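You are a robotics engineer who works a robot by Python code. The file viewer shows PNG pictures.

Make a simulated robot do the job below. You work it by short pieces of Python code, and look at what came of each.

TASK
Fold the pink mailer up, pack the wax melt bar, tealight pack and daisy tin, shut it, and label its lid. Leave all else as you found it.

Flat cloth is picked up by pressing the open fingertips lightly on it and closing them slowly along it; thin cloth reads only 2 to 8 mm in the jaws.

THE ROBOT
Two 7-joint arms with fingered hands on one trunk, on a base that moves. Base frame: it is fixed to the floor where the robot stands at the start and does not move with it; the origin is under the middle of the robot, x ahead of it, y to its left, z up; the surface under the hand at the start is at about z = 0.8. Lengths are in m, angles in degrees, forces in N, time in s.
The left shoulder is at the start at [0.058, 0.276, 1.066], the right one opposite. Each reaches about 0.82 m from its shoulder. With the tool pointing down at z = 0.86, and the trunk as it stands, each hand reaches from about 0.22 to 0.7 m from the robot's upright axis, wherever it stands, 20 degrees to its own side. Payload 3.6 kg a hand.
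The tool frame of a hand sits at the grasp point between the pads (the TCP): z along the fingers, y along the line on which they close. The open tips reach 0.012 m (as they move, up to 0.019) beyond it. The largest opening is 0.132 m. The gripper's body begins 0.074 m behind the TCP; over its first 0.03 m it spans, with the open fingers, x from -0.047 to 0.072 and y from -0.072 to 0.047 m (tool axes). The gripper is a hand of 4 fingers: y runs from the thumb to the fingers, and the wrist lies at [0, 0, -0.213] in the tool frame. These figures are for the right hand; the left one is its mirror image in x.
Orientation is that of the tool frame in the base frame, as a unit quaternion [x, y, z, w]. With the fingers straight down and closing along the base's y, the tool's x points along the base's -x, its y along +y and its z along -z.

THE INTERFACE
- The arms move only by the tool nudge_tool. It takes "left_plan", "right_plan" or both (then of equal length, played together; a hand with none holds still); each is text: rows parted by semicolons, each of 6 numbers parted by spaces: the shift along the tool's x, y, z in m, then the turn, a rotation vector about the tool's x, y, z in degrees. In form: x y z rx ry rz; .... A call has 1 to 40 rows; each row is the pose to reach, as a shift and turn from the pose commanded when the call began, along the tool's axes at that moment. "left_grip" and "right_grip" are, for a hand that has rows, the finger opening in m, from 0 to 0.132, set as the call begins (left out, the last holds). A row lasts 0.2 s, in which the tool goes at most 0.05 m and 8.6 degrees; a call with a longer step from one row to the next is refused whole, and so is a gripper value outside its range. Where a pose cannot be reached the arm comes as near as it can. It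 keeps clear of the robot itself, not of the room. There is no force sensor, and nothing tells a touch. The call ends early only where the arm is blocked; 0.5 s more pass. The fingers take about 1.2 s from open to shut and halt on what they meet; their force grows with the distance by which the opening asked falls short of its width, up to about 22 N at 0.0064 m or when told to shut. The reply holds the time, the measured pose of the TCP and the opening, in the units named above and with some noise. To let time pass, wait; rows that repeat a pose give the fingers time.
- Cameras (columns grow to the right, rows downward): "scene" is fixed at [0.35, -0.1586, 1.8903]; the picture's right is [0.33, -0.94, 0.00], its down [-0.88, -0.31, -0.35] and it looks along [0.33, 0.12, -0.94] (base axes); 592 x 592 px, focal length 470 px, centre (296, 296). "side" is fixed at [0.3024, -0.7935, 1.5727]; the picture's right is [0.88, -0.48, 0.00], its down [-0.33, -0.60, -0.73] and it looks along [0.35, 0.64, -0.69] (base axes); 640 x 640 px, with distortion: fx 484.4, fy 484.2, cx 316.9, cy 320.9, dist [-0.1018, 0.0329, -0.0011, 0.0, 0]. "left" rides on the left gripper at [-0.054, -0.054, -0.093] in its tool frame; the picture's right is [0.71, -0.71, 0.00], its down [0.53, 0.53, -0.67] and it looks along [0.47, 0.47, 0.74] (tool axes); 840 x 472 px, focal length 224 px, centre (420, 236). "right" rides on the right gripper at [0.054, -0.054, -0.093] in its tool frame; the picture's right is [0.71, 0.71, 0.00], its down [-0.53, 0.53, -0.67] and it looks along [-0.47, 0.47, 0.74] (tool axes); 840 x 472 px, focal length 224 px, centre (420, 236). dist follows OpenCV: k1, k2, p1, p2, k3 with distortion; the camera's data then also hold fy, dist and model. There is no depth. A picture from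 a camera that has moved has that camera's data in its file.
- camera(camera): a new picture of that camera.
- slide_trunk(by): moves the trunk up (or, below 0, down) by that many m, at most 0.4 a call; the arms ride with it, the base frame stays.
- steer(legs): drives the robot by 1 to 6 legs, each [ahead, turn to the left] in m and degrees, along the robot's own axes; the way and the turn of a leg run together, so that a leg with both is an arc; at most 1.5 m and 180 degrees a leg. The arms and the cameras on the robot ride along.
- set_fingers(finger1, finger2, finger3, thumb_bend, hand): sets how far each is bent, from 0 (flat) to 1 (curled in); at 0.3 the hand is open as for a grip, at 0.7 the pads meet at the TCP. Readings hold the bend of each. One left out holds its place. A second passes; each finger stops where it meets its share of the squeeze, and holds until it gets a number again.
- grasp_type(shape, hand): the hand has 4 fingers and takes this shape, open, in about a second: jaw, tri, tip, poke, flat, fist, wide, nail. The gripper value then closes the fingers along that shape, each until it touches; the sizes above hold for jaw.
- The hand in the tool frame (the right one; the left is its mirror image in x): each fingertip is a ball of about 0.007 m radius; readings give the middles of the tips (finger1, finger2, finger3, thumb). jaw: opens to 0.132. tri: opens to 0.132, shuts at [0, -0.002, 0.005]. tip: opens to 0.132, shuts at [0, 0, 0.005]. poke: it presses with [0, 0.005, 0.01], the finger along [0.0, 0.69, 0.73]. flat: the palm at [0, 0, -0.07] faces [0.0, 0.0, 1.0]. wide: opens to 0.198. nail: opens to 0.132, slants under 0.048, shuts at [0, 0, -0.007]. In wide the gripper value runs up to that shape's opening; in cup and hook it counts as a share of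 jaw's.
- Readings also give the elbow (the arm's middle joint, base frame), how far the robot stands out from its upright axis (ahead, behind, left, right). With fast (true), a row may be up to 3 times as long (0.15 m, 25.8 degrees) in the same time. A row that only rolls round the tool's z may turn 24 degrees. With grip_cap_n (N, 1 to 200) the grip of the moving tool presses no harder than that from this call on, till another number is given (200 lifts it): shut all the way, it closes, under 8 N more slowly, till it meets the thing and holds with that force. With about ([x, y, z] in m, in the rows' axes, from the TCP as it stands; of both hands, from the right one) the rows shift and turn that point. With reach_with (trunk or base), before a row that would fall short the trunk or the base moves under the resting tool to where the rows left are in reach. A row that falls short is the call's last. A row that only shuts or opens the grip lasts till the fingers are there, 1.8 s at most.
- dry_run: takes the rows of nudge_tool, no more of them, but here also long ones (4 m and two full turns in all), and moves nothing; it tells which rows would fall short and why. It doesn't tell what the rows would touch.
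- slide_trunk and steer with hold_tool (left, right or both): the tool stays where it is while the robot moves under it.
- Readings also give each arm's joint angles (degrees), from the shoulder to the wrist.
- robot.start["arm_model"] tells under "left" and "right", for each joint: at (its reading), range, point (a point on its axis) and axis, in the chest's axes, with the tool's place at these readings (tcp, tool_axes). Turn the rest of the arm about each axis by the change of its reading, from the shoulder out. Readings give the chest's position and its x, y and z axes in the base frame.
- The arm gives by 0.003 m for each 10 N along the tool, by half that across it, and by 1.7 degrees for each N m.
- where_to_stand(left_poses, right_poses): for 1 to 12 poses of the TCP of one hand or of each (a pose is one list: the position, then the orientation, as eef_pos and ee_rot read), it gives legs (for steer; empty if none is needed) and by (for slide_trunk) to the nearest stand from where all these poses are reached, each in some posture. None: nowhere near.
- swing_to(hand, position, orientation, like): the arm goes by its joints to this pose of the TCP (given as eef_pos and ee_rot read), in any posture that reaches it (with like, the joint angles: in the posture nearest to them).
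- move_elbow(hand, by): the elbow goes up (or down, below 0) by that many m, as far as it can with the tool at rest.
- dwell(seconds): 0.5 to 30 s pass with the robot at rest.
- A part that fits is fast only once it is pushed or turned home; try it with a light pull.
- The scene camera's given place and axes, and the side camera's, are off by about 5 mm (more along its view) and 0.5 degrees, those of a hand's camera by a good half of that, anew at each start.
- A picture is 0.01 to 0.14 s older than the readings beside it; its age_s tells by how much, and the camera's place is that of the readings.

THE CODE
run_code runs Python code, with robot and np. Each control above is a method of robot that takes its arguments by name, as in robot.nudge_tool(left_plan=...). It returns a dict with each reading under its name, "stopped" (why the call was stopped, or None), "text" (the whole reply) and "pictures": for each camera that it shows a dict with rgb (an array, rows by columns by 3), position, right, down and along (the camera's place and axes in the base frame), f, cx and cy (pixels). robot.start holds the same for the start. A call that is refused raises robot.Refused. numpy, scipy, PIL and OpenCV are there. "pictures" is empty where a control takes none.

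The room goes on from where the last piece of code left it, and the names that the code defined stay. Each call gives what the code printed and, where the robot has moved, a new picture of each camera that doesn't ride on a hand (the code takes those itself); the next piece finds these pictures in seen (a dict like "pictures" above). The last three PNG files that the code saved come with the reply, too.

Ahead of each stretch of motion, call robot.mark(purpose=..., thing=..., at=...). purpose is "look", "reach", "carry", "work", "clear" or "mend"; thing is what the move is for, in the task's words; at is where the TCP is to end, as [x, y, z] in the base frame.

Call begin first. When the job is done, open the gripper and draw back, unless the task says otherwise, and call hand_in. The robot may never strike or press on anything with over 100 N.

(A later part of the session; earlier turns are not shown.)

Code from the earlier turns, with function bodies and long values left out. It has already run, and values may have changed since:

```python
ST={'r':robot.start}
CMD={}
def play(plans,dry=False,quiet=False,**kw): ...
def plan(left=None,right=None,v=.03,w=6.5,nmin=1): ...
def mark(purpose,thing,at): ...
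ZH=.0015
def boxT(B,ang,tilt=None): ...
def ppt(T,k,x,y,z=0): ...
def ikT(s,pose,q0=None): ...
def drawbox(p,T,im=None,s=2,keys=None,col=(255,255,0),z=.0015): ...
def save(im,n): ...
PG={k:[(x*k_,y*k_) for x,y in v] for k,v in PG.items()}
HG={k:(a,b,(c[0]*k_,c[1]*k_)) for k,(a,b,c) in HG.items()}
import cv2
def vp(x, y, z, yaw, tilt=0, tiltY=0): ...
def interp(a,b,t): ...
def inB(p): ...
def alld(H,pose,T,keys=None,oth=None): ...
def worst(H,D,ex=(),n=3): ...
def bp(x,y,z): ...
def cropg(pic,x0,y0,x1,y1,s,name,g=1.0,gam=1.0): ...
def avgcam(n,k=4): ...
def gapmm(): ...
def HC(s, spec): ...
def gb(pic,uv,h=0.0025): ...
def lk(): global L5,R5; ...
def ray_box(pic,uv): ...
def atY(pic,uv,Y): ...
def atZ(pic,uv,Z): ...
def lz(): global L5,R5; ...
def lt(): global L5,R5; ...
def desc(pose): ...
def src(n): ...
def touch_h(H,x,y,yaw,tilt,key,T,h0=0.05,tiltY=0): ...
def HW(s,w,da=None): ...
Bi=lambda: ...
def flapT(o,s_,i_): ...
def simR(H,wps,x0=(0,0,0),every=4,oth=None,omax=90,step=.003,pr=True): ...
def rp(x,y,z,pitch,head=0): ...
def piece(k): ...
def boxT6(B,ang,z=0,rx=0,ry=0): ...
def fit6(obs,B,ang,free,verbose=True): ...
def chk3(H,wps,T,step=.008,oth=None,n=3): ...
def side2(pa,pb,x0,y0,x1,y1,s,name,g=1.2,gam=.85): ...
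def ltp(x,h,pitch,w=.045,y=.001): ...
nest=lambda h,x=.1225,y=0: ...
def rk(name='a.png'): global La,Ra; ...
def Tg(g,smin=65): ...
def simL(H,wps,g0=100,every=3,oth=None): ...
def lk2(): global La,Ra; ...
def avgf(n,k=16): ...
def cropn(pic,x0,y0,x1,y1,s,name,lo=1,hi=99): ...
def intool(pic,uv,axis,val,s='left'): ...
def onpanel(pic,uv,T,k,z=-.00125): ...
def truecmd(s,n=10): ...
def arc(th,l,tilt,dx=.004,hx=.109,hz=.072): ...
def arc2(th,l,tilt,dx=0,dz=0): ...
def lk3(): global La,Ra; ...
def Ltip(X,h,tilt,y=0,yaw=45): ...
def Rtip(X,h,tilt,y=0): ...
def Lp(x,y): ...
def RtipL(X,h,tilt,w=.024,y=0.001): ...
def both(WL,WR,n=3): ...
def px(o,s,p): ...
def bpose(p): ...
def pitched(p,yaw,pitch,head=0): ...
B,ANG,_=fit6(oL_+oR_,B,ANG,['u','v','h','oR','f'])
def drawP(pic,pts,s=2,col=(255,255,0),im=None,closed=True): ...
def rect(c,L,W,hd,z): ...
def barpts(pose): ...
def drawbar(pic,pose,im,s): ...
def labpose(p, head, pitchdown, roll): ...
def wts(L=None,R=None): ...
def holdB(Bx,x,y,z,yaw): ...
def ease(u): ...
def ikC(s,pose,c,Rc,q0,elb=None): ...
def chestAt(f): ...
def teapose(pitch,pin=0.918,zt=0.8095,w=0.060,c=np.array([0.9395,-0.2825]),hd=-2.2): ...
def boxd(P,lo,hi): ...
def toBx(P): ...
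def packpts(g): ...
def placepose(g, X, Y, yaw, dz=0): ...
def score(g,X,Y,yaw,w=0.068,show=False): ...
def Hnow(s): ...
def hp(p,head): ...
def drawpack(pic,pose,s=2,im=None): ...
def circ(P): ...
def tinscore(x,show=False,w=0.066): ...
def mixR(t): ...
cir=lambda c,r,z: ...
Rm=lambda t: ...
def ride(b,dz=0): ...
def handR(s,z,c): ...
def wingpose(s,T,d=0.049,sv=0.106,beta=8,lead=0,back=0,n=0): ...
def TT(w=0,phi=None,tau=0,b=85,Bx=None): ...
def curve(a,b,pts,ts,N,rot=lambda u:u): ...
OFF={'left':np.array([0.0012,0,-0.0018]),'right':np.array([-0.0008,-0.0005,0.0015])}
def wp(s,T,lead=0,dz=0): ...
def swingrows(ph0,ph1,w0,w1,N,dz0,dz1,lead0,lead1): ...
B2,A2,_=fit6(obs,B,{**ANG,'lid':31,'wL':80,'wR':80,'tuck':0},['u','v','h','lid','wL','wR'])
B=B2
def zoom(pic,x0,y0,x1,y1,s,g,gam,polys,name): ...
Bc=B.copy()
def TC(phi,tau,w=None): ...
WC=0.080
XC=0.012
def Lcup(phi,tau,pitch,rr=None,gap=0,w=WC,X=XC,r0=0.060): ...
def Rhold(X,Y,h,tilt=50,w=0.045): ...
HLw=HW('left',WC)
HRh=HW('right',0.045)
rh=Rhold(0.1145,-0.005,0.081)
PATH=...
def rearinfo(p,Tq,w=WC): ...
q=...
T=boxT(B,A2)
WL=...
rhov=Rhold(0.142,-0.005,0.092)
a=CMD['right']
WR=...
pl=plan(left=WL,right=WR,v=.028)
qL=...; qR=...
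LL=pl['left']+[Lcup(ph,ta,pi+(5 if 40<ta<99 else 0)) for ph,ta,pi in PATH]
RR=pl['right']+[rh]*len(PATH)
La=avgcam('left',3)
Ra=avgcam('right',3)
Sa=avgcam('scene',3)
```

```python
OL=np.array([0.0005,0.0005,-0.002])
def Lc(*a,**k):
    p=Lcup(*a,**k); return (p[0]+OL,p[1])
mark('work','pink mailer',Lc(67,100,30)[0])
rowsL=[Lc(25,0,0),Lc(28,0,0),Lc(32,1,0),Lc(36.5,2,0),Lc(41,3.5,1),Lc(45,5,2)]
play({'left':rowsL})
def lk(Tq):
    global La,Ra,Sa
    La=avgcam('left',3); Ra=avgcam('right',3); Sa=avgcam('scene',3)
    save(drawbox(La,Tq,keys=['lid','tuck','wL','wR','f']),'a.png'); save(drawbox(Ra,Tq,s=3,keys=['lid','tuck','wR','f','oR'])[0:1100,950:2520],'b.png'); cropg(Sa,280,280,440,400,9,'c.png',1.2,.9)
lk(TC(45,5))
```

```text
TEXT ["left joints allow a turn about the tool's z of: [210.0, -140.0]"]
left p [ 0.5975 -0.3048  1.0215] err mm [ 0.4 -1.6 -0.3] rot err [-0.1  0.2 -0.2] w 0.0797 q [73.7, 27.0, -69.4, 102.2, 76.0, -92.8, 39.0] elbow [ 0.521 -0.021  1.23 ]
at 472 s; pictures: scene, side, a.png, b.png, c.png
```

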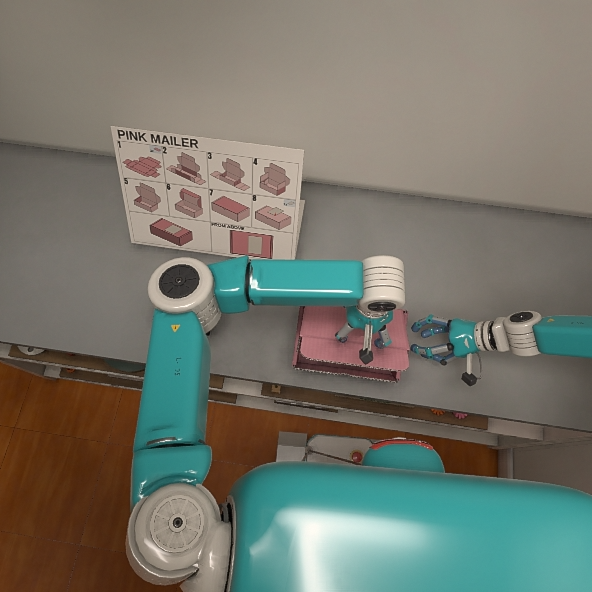

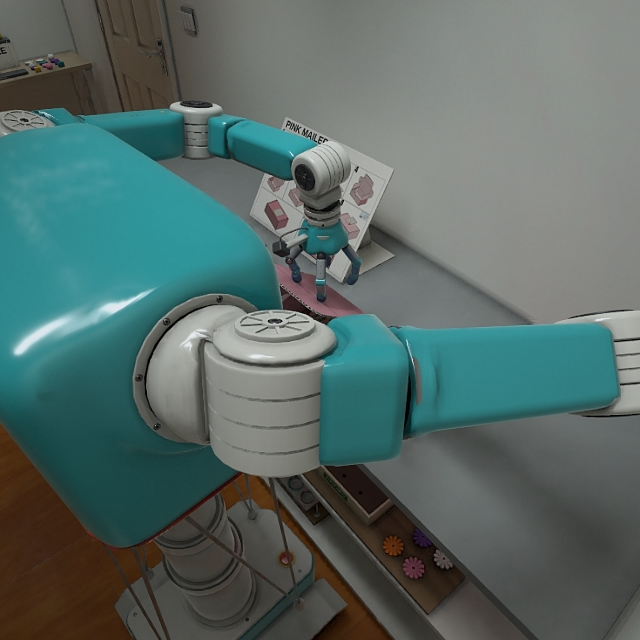

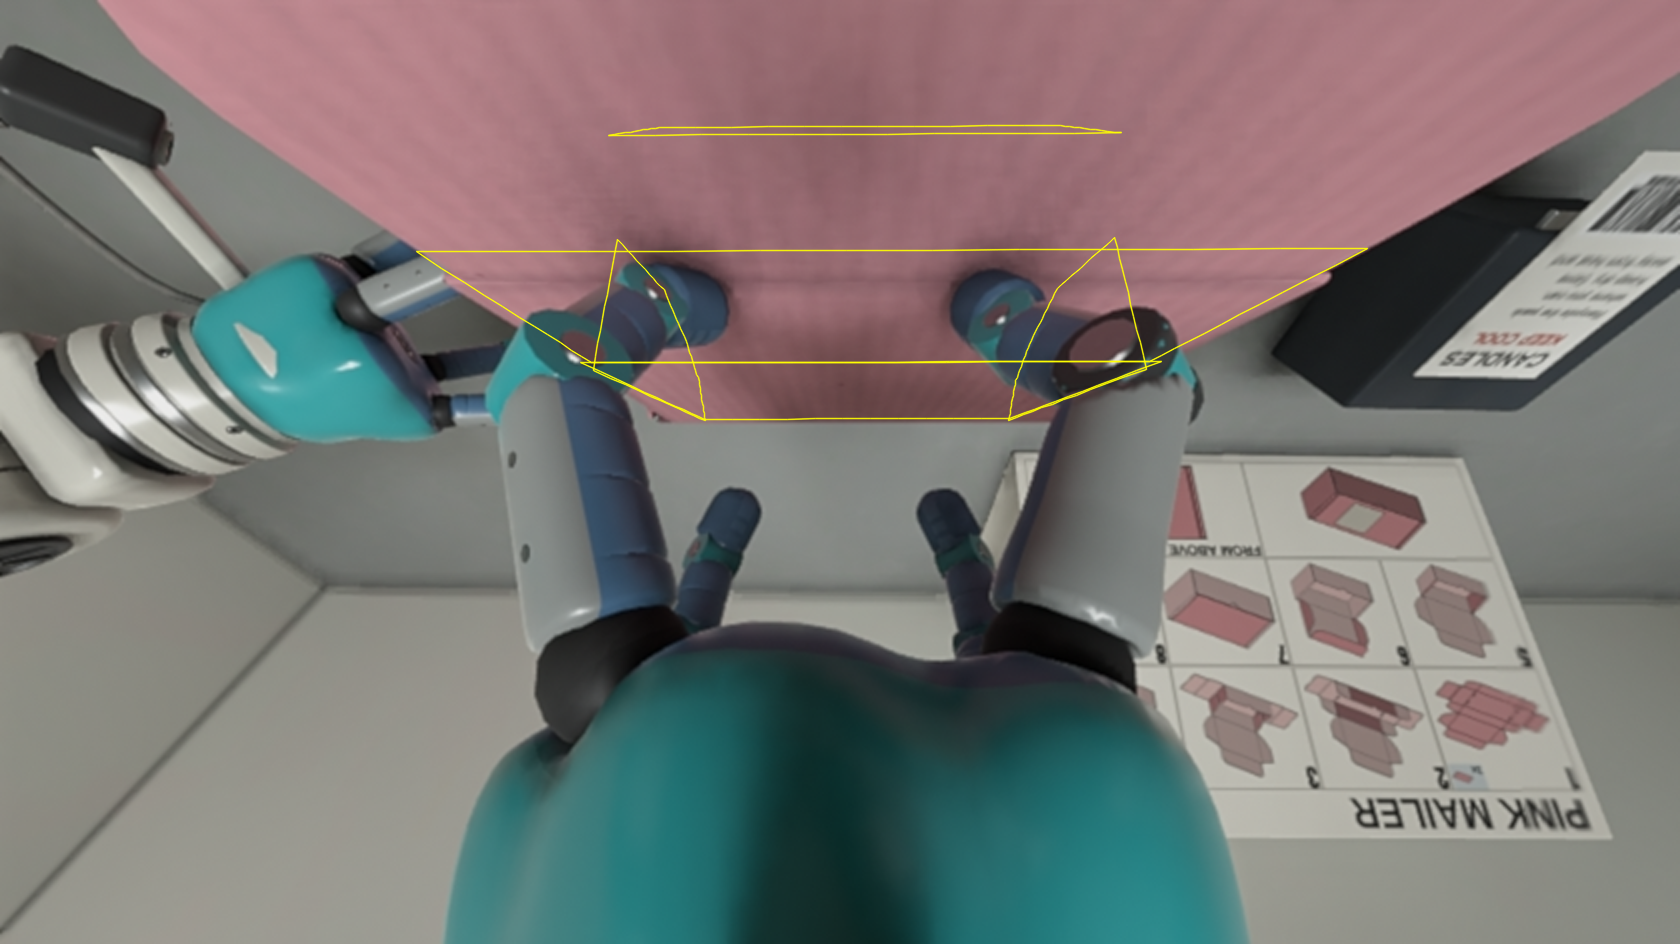

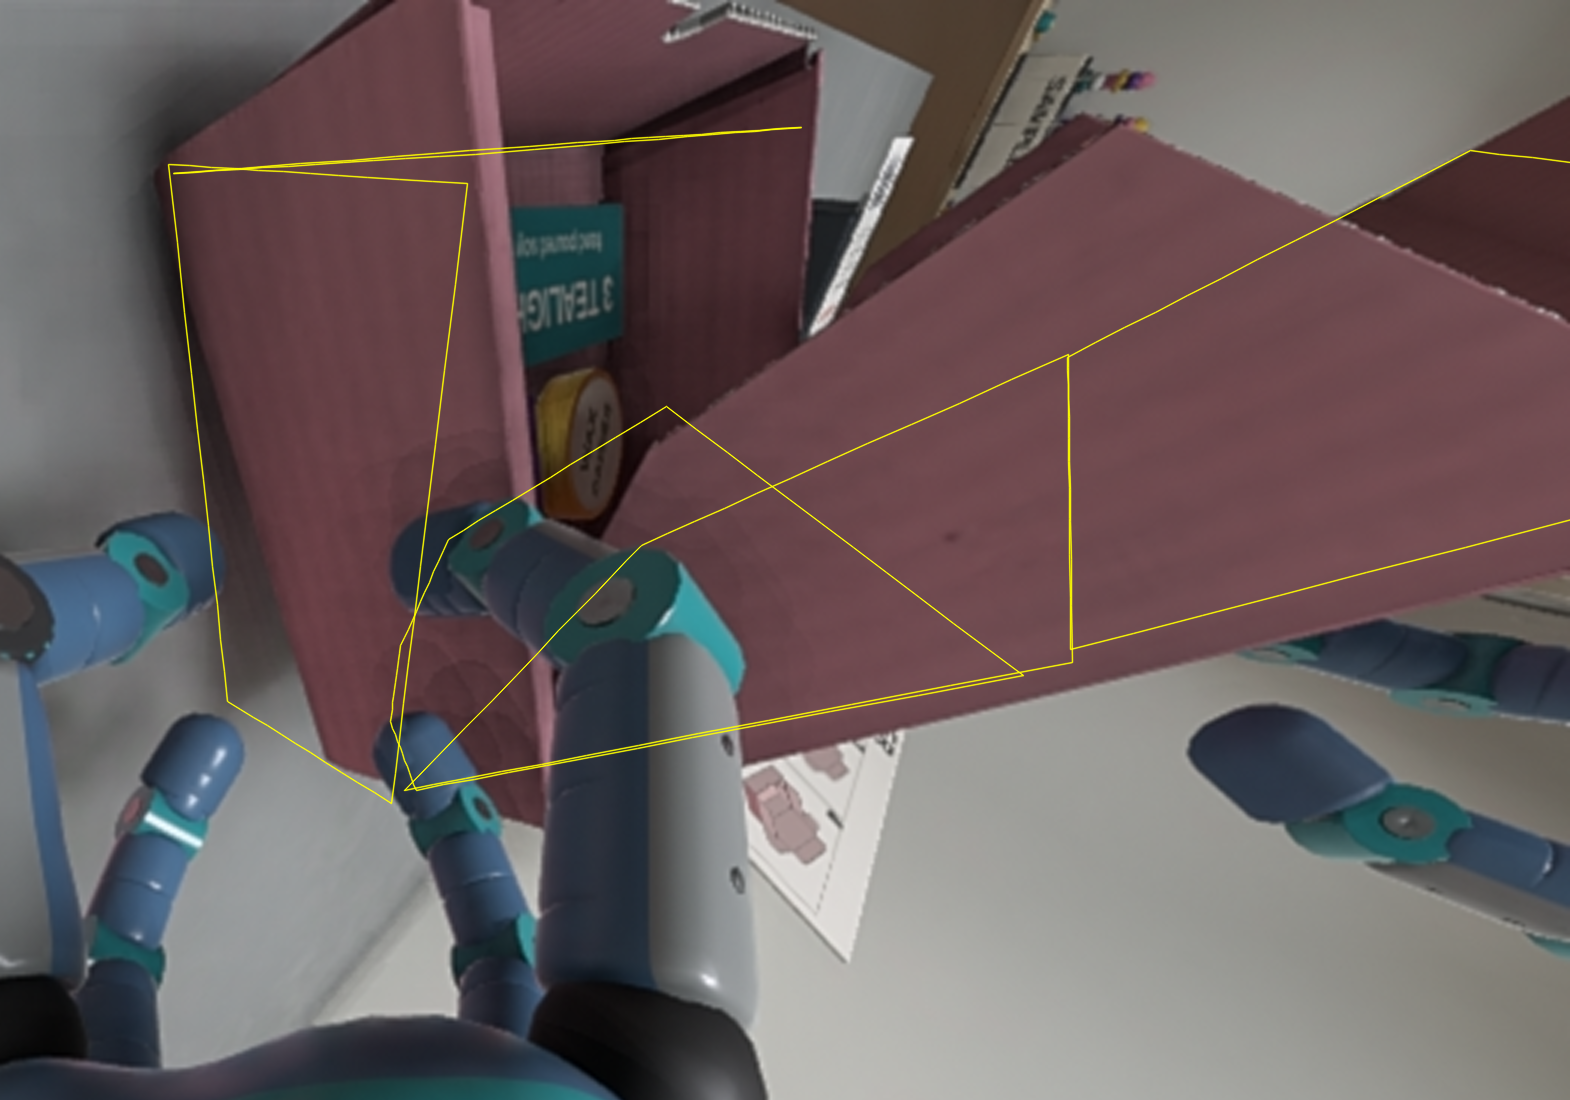

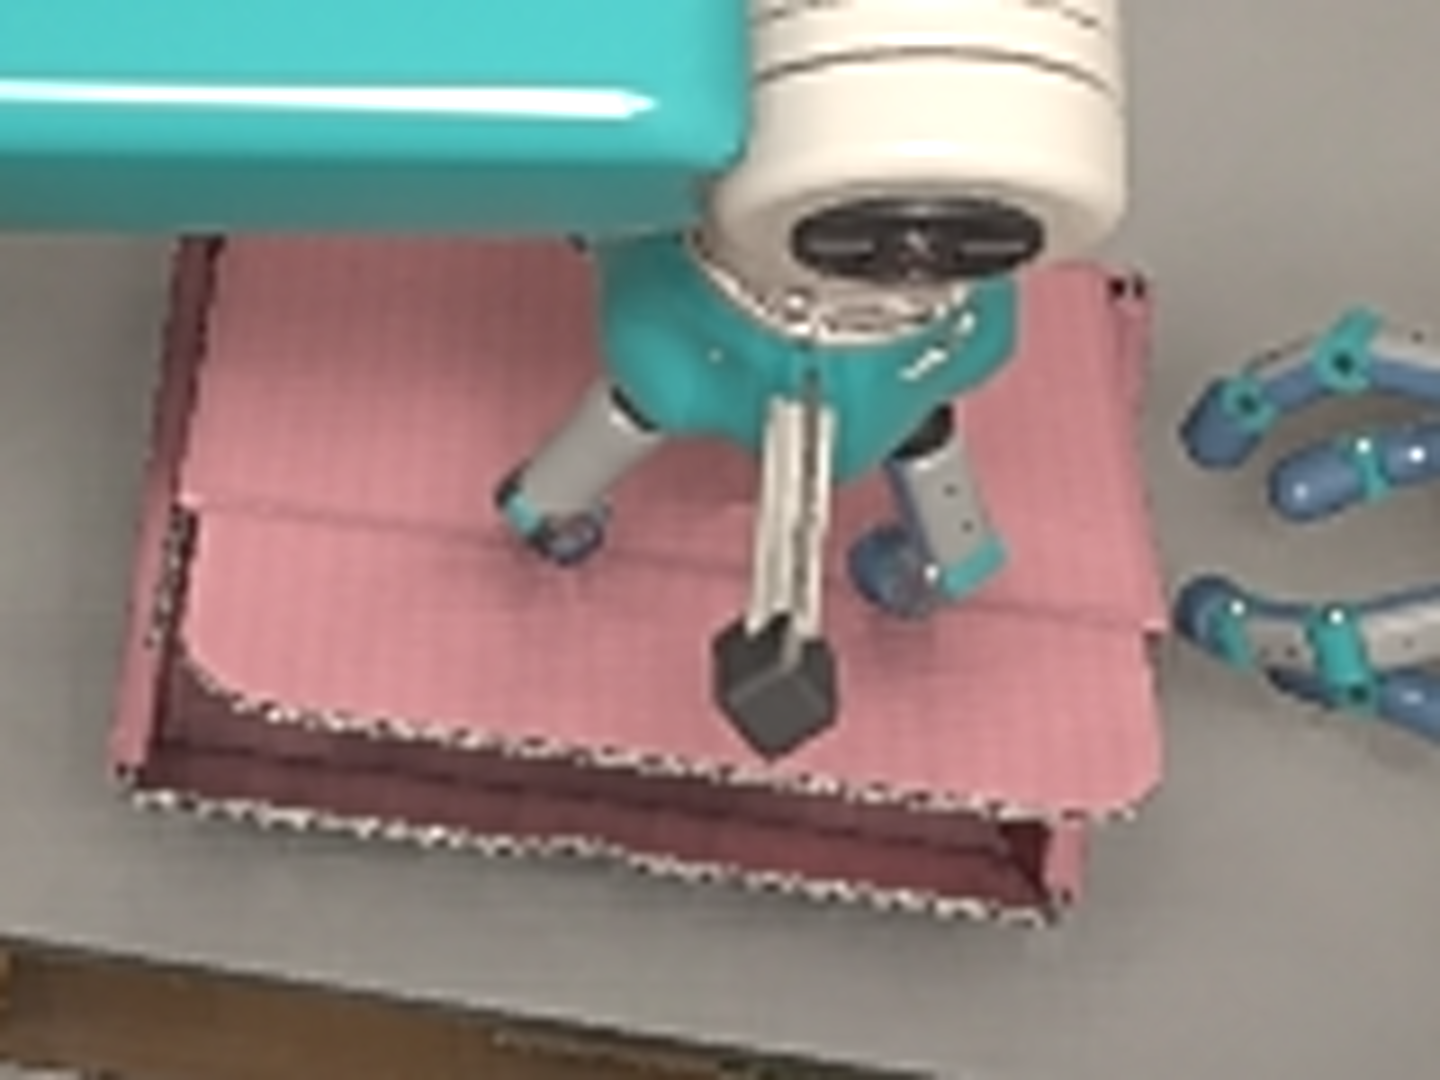

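```python
La=avgcam('left',4); Ra=avgcam('right',4); Sa=avgcam('scene',4); Da=avgcam('side',4)
save(cv2.resize(np.clip((Ra['rgb']/255.)**.8*1.2,0,1).__mul__(255).astype(np.uint8),None,fx=2.2,fy=2.2,interpolation=cv2.INTER_CUBIC),'a.png')
oR=(950/3-.33,-.33); oS=(280-.44,280-.44)
obs=[(Ra,'base',(.1165,-.0754,-.0015),px(oR,3,(155,175))),(Ra,'base',(.1165,.0754,-.0015),px(oR,3,(325,757))),(Ra,'wR',(.166488,.260633),px(oR,3,(1128,122))),(Ra,'wR',(.166488,.210092),px(oR,3,(660,437))),
(Sa,'lid',(-.104,.28987),px(oS,9,(180,502))),(Sa,'lid',(.104,.28987),px(oS,9,(1162,630))),(Sa,'f',(-.1125,-.1447),px(oS,9,(125,790))),(Sa,'f',(.1125,-.1447),px(oS,9,(1060,920))),(Sa,'b',(.1125,.1447),px(oS,9,(1135,268))),(Sa,'wL',(-.166488,.260633),px(oS,9,(155,640)))]
B3,A3,e3=fit6(obs,B,A2,['u','v','h','z','rx','lid','wL','wR'])
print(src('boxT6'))
```

```text
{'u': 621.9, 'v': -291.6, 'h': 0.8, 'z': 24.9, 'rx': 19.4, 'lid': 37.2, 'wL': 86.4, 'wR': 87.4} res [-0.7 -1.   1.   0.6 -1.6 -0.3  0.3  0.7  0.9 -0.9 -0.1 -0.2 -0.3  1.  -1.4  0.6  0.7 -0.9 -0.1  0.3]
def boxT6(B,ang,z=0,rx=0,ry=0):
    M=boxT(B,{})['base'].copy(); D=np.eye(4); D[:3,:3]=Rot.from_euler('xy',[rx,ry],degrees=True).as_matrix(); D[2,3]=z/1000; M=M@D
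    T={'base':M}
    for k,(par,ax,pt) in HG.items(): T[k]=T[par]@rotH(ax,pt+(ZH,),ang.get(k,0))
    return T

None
at 472 s; pictures: a.png
```

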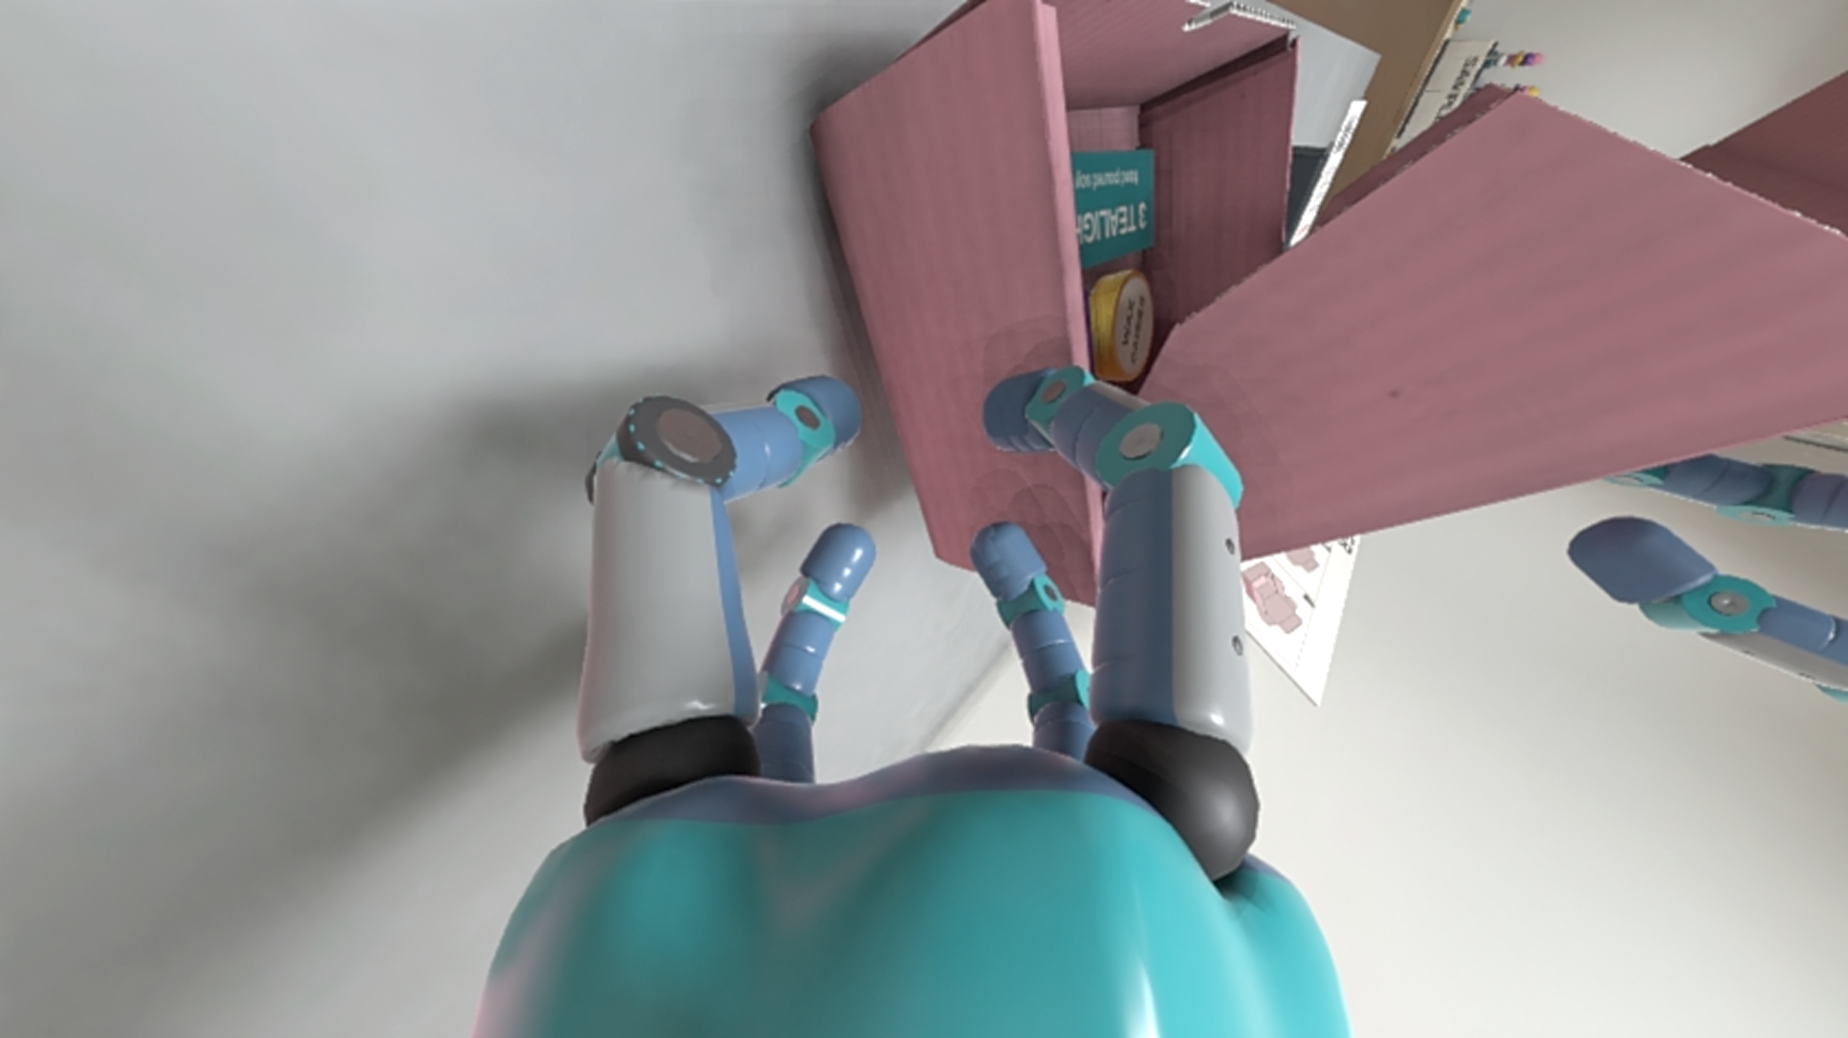

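```python
mark('mend','pink mailer',Lc(23.7,0,0,gap=0.008)[0])
rowsL=[Lc(43,4.3,1.5),Lc(40,3.2,1),Lc(36.5,2,0.5),Lc(33,1,0),Lc(30,.5,0),Lc(27.5,0,0),Lc(25.5,0,0),Lc(23.7,0,0,gap=0.002),Lc(23.7,0,0,gap=0.007)]
play({'left':rowsL})
lk(boxT(B,A2))
```

```text
TEXT ["left joints allow a turn about the tool's z of: [190.0, -150.0]"]
left p [ 0.6701 -0.3029  1.0722] err mm [ 0.3 -0.8  3.2] rot err [-0.2 -0.1 -0.3] w 0.0798 q [80.3, 24.3, -65.0, 83.4, 81.9, -95.4, 24.5] elbow [ 0.539 -0.044  1.26 ]
at 475 s; pictures: scene, side, a.png, b.png, c.png
```

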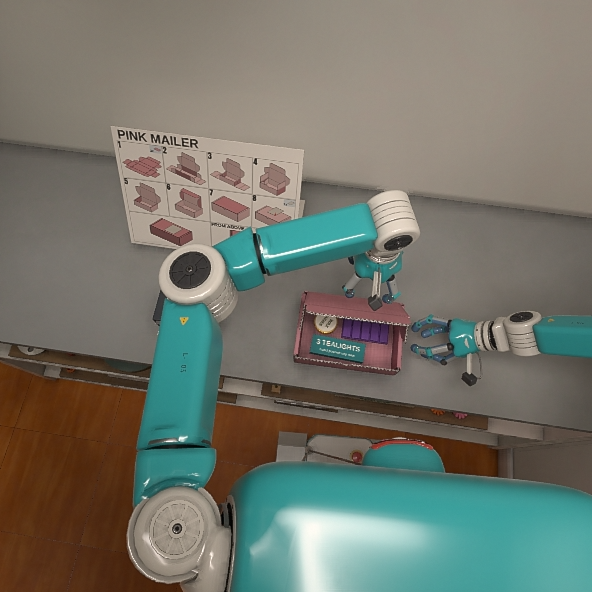

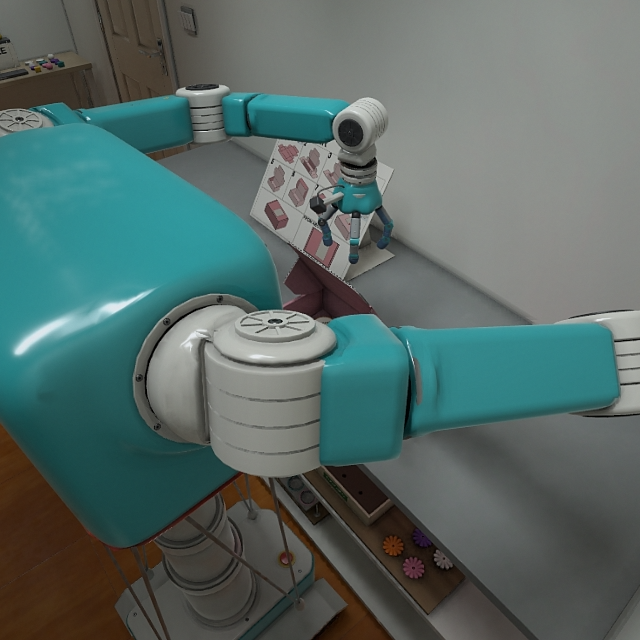

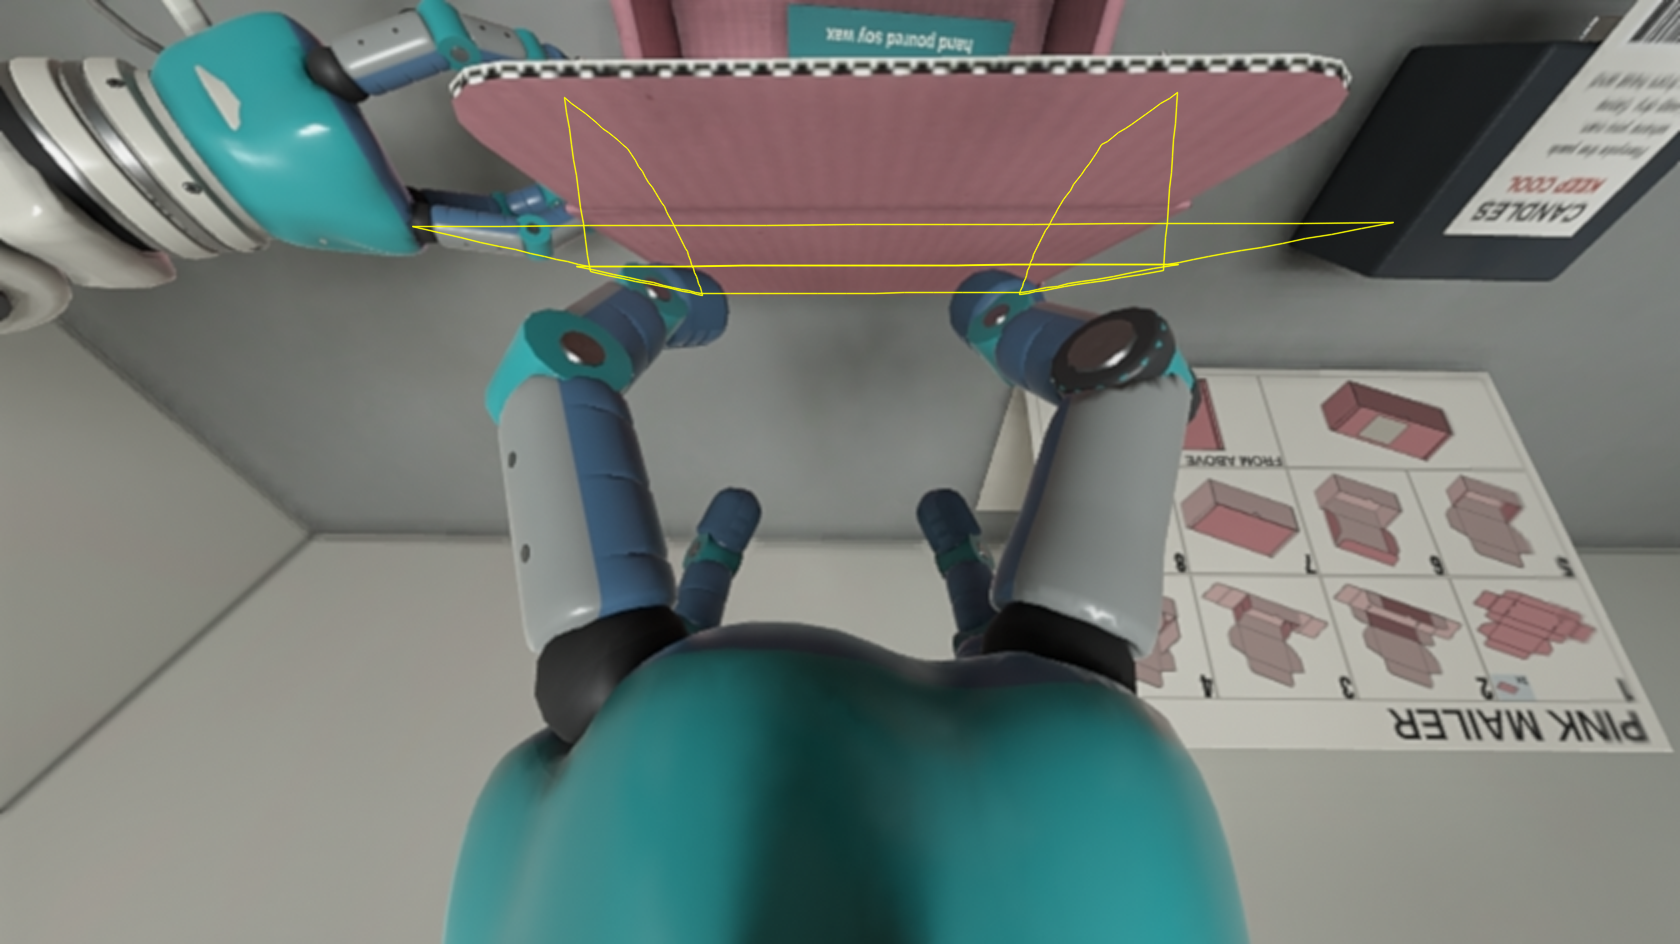

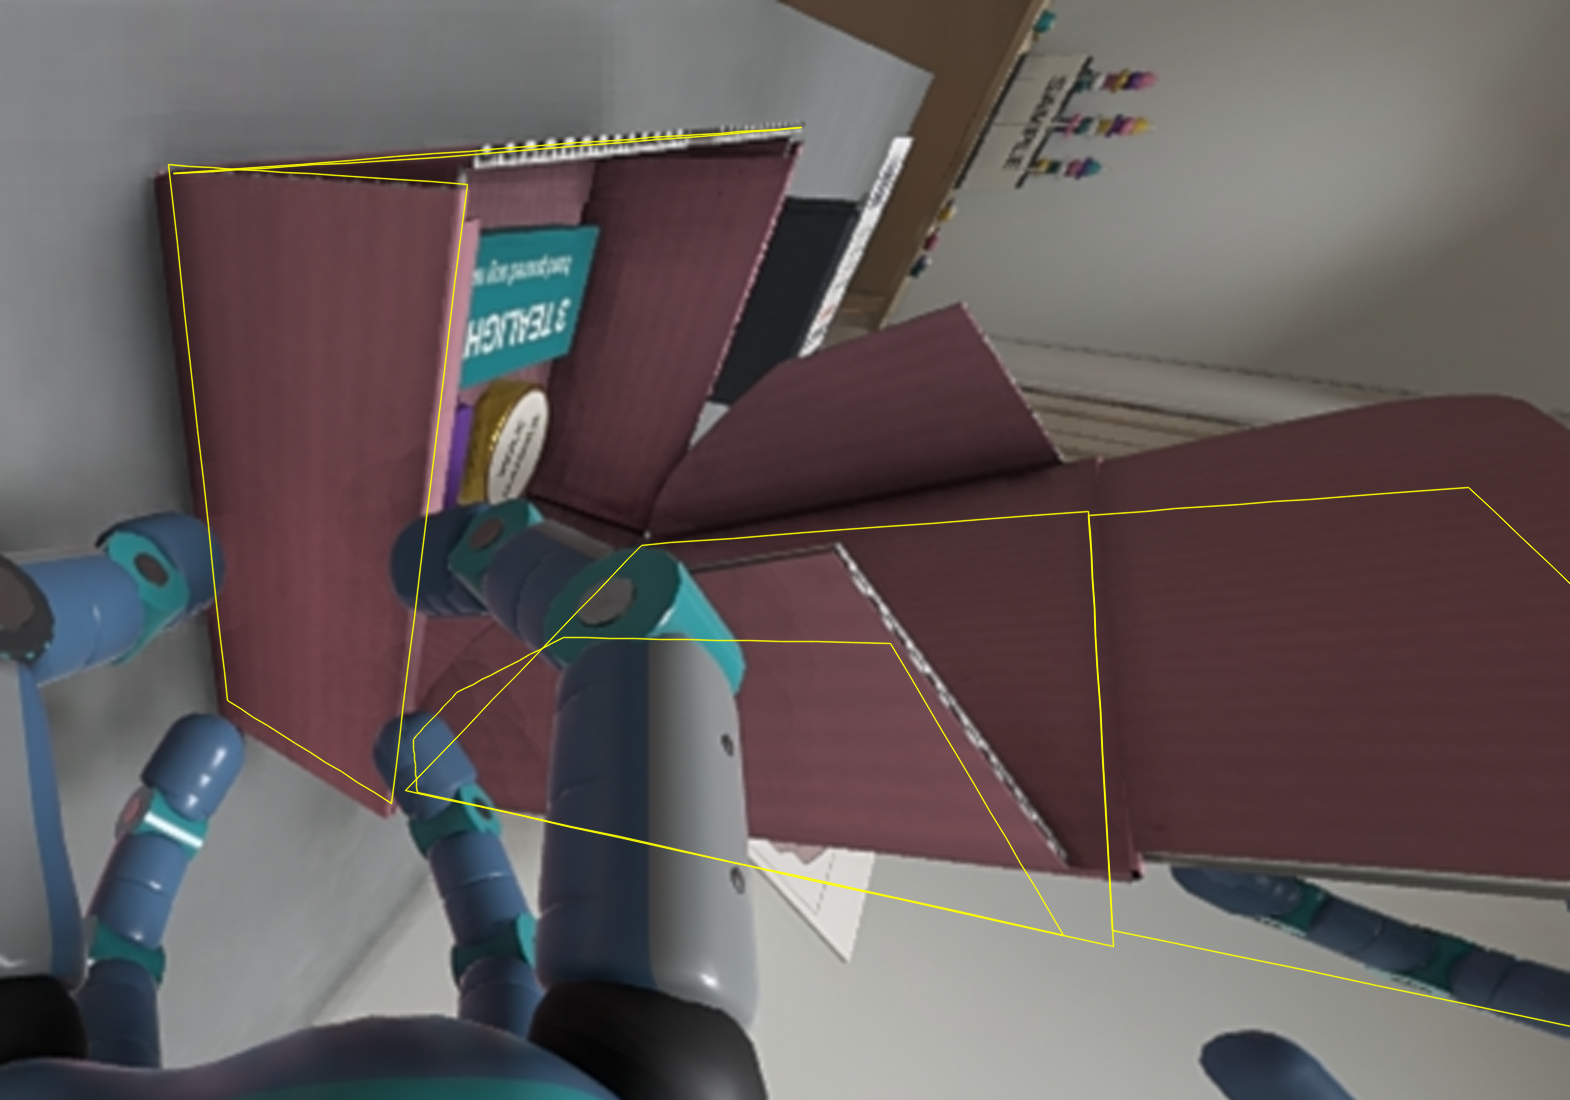

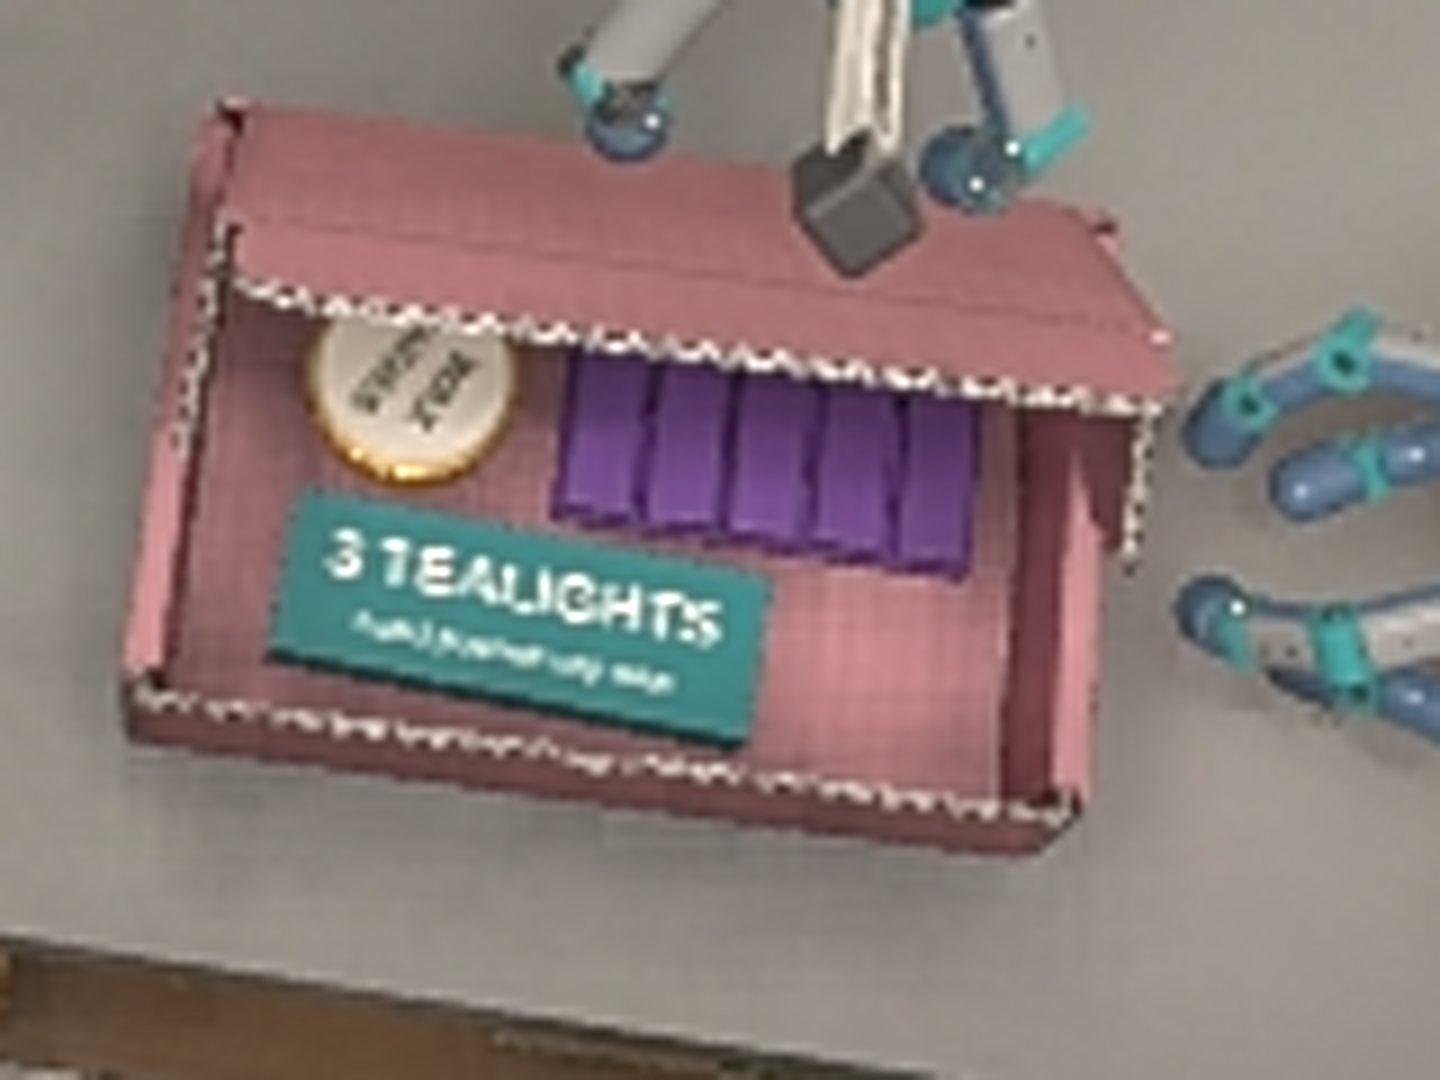

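```python
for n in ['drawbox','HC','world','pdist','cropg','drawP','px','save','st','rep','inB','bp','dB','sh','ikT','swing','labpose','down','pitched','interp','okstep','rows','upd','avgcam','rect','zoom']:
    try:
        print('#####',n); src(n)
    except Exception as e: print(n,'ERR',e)
print(PG); print(HG); print(ANG,ZH,B,Bc,OFF,OL)
lk(TT(86.5,32,0))
```

```text
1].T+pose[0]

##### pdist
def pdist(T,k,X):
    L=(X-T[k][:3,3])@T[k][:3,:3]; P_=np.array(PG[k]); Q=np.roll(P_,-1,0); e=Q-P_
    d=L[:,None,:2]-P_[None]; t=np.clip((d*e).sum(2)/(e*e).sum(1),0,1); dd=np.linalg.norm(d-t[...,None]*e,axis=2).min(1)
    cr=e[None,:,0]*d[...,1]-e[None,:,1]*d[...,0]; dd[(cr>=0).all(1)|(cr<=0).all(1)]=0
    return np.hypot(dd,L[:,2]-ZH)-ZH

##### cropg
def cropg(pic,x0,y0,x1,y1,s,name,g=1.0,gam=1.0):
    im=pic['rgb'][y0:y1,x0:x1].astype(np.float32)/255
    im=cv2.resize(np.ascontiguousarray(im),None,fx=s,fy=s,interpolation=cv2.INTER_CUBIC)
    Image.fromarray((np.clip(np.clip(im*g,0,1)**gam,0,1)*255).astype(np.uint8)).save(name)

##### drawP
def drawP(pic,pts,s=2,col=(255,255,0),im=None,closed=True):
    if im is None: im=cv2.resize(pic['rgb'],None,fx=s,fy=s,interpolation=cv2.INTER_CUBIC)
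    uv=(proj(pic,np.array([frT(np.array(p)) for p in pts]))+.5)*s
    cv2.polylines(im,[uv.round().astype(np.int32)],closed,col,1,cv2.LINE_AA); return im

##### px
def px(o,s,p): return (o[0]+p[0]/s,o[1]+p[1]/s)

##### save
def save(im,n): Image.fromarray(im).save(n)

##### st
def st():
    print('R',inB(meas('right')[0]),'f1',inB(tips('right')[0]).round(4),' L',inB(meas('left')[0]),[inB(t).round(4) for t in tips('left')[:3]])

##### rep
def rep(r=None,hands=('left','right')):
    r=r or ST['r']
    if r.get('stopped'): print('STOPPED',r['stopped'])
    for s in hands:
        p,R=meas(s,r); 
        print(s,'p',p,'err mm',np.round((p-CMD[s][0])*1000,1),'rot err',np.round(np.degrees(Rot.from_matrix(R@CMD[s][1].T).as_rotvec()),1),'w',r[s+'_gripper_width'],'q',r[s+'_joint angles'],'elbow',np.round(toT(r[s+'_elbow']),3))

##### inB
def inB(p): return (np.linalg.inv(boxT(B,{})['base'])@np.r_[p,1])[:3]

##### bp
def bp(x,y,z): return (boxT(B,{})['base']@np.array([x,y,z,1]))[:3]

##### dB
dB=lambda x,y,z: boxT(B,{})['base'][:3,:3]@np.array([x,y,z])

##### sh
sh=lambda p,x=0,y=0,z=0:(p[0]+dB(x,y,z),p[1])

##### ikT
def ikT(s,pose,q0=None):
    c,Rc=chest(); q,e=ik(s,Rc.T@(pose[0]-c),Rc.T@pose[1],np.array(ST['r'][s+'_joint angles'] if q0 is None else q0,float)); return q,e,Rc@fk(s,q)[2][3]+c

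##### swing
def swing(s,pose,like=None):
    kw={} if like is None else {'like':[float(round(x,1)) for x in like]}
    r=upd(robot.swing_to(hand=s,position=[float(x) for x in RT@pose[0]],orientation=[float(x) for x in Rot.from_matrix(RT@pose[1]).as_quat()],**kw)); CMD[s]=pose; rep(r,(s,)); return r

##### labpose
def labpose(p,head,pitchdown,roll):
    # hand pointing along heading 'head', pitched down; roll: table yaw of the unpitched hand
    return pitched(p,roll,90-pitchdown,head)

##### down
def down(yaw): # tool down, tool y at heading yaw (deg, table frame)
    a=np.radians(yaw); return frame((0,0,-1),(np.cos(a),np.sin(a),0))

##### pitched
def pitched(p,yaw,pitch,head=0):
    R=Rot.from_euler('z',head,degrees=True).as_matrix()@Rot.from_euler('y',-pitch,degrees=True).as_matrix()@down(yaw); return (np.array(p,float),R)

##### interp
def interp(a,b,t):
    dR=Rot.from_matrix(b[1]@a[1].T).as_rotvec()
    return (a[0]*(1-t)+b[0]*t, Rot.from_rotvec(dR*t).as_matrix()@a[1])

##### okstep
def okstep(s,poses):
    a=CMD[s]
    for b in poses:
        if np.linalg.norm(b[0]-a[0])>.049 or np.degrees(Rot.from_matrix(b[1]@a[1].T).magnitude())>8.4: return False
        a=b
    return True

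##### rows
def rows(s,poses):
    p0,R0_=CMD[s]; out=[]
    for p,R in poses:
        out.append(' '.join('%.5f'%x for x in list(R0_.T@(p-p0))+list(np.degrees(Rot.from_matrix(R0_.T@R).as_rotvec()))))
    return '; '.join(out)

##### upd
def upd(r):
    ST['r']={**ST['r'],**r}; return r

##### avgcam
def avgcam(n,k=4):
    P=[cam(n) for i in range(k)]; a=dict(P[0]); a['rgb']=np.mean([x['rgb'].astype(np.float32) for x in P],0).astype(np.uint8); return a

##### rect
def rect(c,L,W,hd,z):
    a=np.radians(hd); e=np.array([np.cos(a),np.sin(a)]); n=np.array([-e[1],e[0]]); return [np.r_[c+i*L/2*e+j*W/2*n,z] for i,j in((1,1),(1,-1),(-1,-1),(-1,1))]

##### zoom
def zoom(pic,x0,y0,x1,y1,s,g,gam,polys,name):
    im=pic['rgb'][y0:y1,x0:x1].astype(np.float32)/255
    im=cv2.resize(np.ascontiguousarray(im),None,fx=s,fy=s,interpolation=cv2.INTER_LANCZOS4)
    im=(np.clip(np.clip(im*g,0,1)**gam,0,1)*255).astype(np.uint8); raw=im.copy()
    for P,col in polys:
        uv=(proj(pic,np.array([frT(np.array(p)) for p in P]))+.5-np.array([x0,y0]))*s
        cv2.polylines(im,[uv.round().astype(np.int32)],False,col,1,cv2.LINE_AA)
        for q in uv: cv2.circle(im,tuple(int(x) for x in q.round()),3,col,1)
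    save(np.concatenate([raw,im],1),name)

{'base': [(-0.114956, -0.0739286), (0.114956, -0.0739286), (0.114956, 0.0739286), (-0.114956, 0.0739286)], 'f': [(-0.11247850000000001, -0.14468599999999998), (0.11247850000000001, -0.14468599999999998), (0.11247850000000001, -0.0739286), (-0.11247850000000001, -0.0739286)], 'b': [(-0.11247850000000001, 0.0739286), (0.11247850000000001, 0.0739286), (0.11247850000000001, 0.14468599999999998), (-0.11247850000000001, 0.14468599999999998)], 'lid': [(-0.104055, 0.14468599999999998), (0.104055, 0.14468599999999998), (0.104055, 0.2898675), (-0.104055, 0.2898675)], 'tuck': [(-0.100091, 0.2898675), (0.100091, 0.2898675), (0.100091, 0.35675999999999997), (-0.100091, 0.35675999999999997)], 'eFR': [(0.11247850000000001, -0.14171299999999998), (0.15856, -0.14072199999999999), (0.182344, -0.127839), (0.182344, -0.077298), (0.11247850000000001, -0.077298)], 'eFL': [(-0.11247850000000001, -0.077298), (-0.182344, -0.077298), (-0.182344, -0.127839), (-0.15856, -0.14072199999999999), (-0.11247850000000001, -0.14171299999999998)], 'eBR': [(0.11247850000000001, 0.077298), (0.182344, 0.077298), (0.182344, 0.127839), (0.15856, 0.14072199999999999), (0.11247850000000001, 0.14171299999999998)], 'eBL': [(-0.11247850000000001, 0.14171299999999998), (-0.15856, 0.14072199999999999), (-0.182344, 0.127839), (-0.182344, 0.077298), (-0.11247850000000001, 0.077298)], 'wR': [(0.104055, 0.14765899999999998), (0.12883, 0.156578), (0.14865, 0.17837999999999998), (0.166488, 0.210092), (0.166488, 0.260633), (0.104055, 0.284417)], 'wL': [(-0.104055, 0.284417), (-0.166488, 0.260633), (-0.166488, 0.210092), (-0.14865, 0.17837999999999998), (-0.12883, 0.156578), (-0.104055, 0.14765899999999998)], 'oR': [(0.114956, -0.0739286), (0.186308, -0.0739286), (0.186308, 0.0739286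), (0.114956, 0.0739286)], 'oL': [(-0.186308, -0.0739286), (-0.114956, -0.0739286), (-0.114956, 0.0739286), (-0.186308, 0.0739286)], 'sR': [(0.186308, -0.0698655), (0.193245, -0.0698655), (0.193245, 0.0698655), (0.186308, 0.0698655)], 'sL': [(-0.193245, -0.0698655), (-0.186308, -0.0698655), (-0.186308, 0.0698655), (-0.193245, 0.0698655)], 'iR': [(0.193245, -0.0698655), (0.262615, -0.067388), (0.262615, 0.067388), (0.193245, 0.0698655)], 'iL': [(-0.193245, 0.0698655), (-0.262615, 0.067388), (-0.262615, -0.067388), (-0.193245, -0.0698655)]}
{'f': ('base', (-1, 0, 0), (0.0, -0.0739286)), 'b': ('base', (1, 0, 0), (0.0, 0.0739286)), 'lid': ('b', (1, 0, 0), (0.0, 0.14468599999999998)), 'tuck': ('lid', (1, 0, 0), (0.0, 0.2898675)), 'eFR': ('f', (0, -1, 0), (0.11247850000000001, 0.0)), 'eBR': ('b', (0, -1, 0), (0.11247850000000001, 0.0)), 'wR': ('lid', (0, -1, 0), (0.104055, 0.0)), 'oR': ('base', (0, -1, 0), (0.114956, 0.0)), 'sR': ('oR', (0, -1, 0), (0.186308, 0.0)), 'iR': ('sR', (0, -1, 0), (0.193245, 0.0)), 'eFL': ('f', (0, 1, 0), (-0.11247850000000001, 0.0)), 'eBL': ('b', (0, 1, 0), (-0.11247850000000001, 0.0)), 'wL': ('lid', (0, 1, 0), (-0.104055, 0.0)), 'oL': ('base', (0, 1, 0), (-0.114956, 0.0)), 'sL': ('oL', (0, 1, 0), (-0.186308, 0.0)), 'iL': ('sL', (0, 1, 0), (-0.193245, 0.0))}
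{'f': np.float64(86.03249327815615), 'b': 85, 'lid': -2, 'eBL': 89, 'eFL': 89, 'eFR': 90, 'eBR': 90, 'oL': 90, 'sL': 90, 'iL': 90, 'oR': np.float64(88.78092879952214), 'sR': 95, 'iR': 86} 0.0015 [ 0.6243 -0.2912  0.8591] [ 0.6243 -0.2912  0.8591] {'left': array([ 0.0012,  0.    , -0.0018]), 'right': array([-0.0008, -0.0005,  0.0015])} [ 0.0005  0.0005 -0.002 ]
at 475 s; pictures: a.png, b.png, c.png
```

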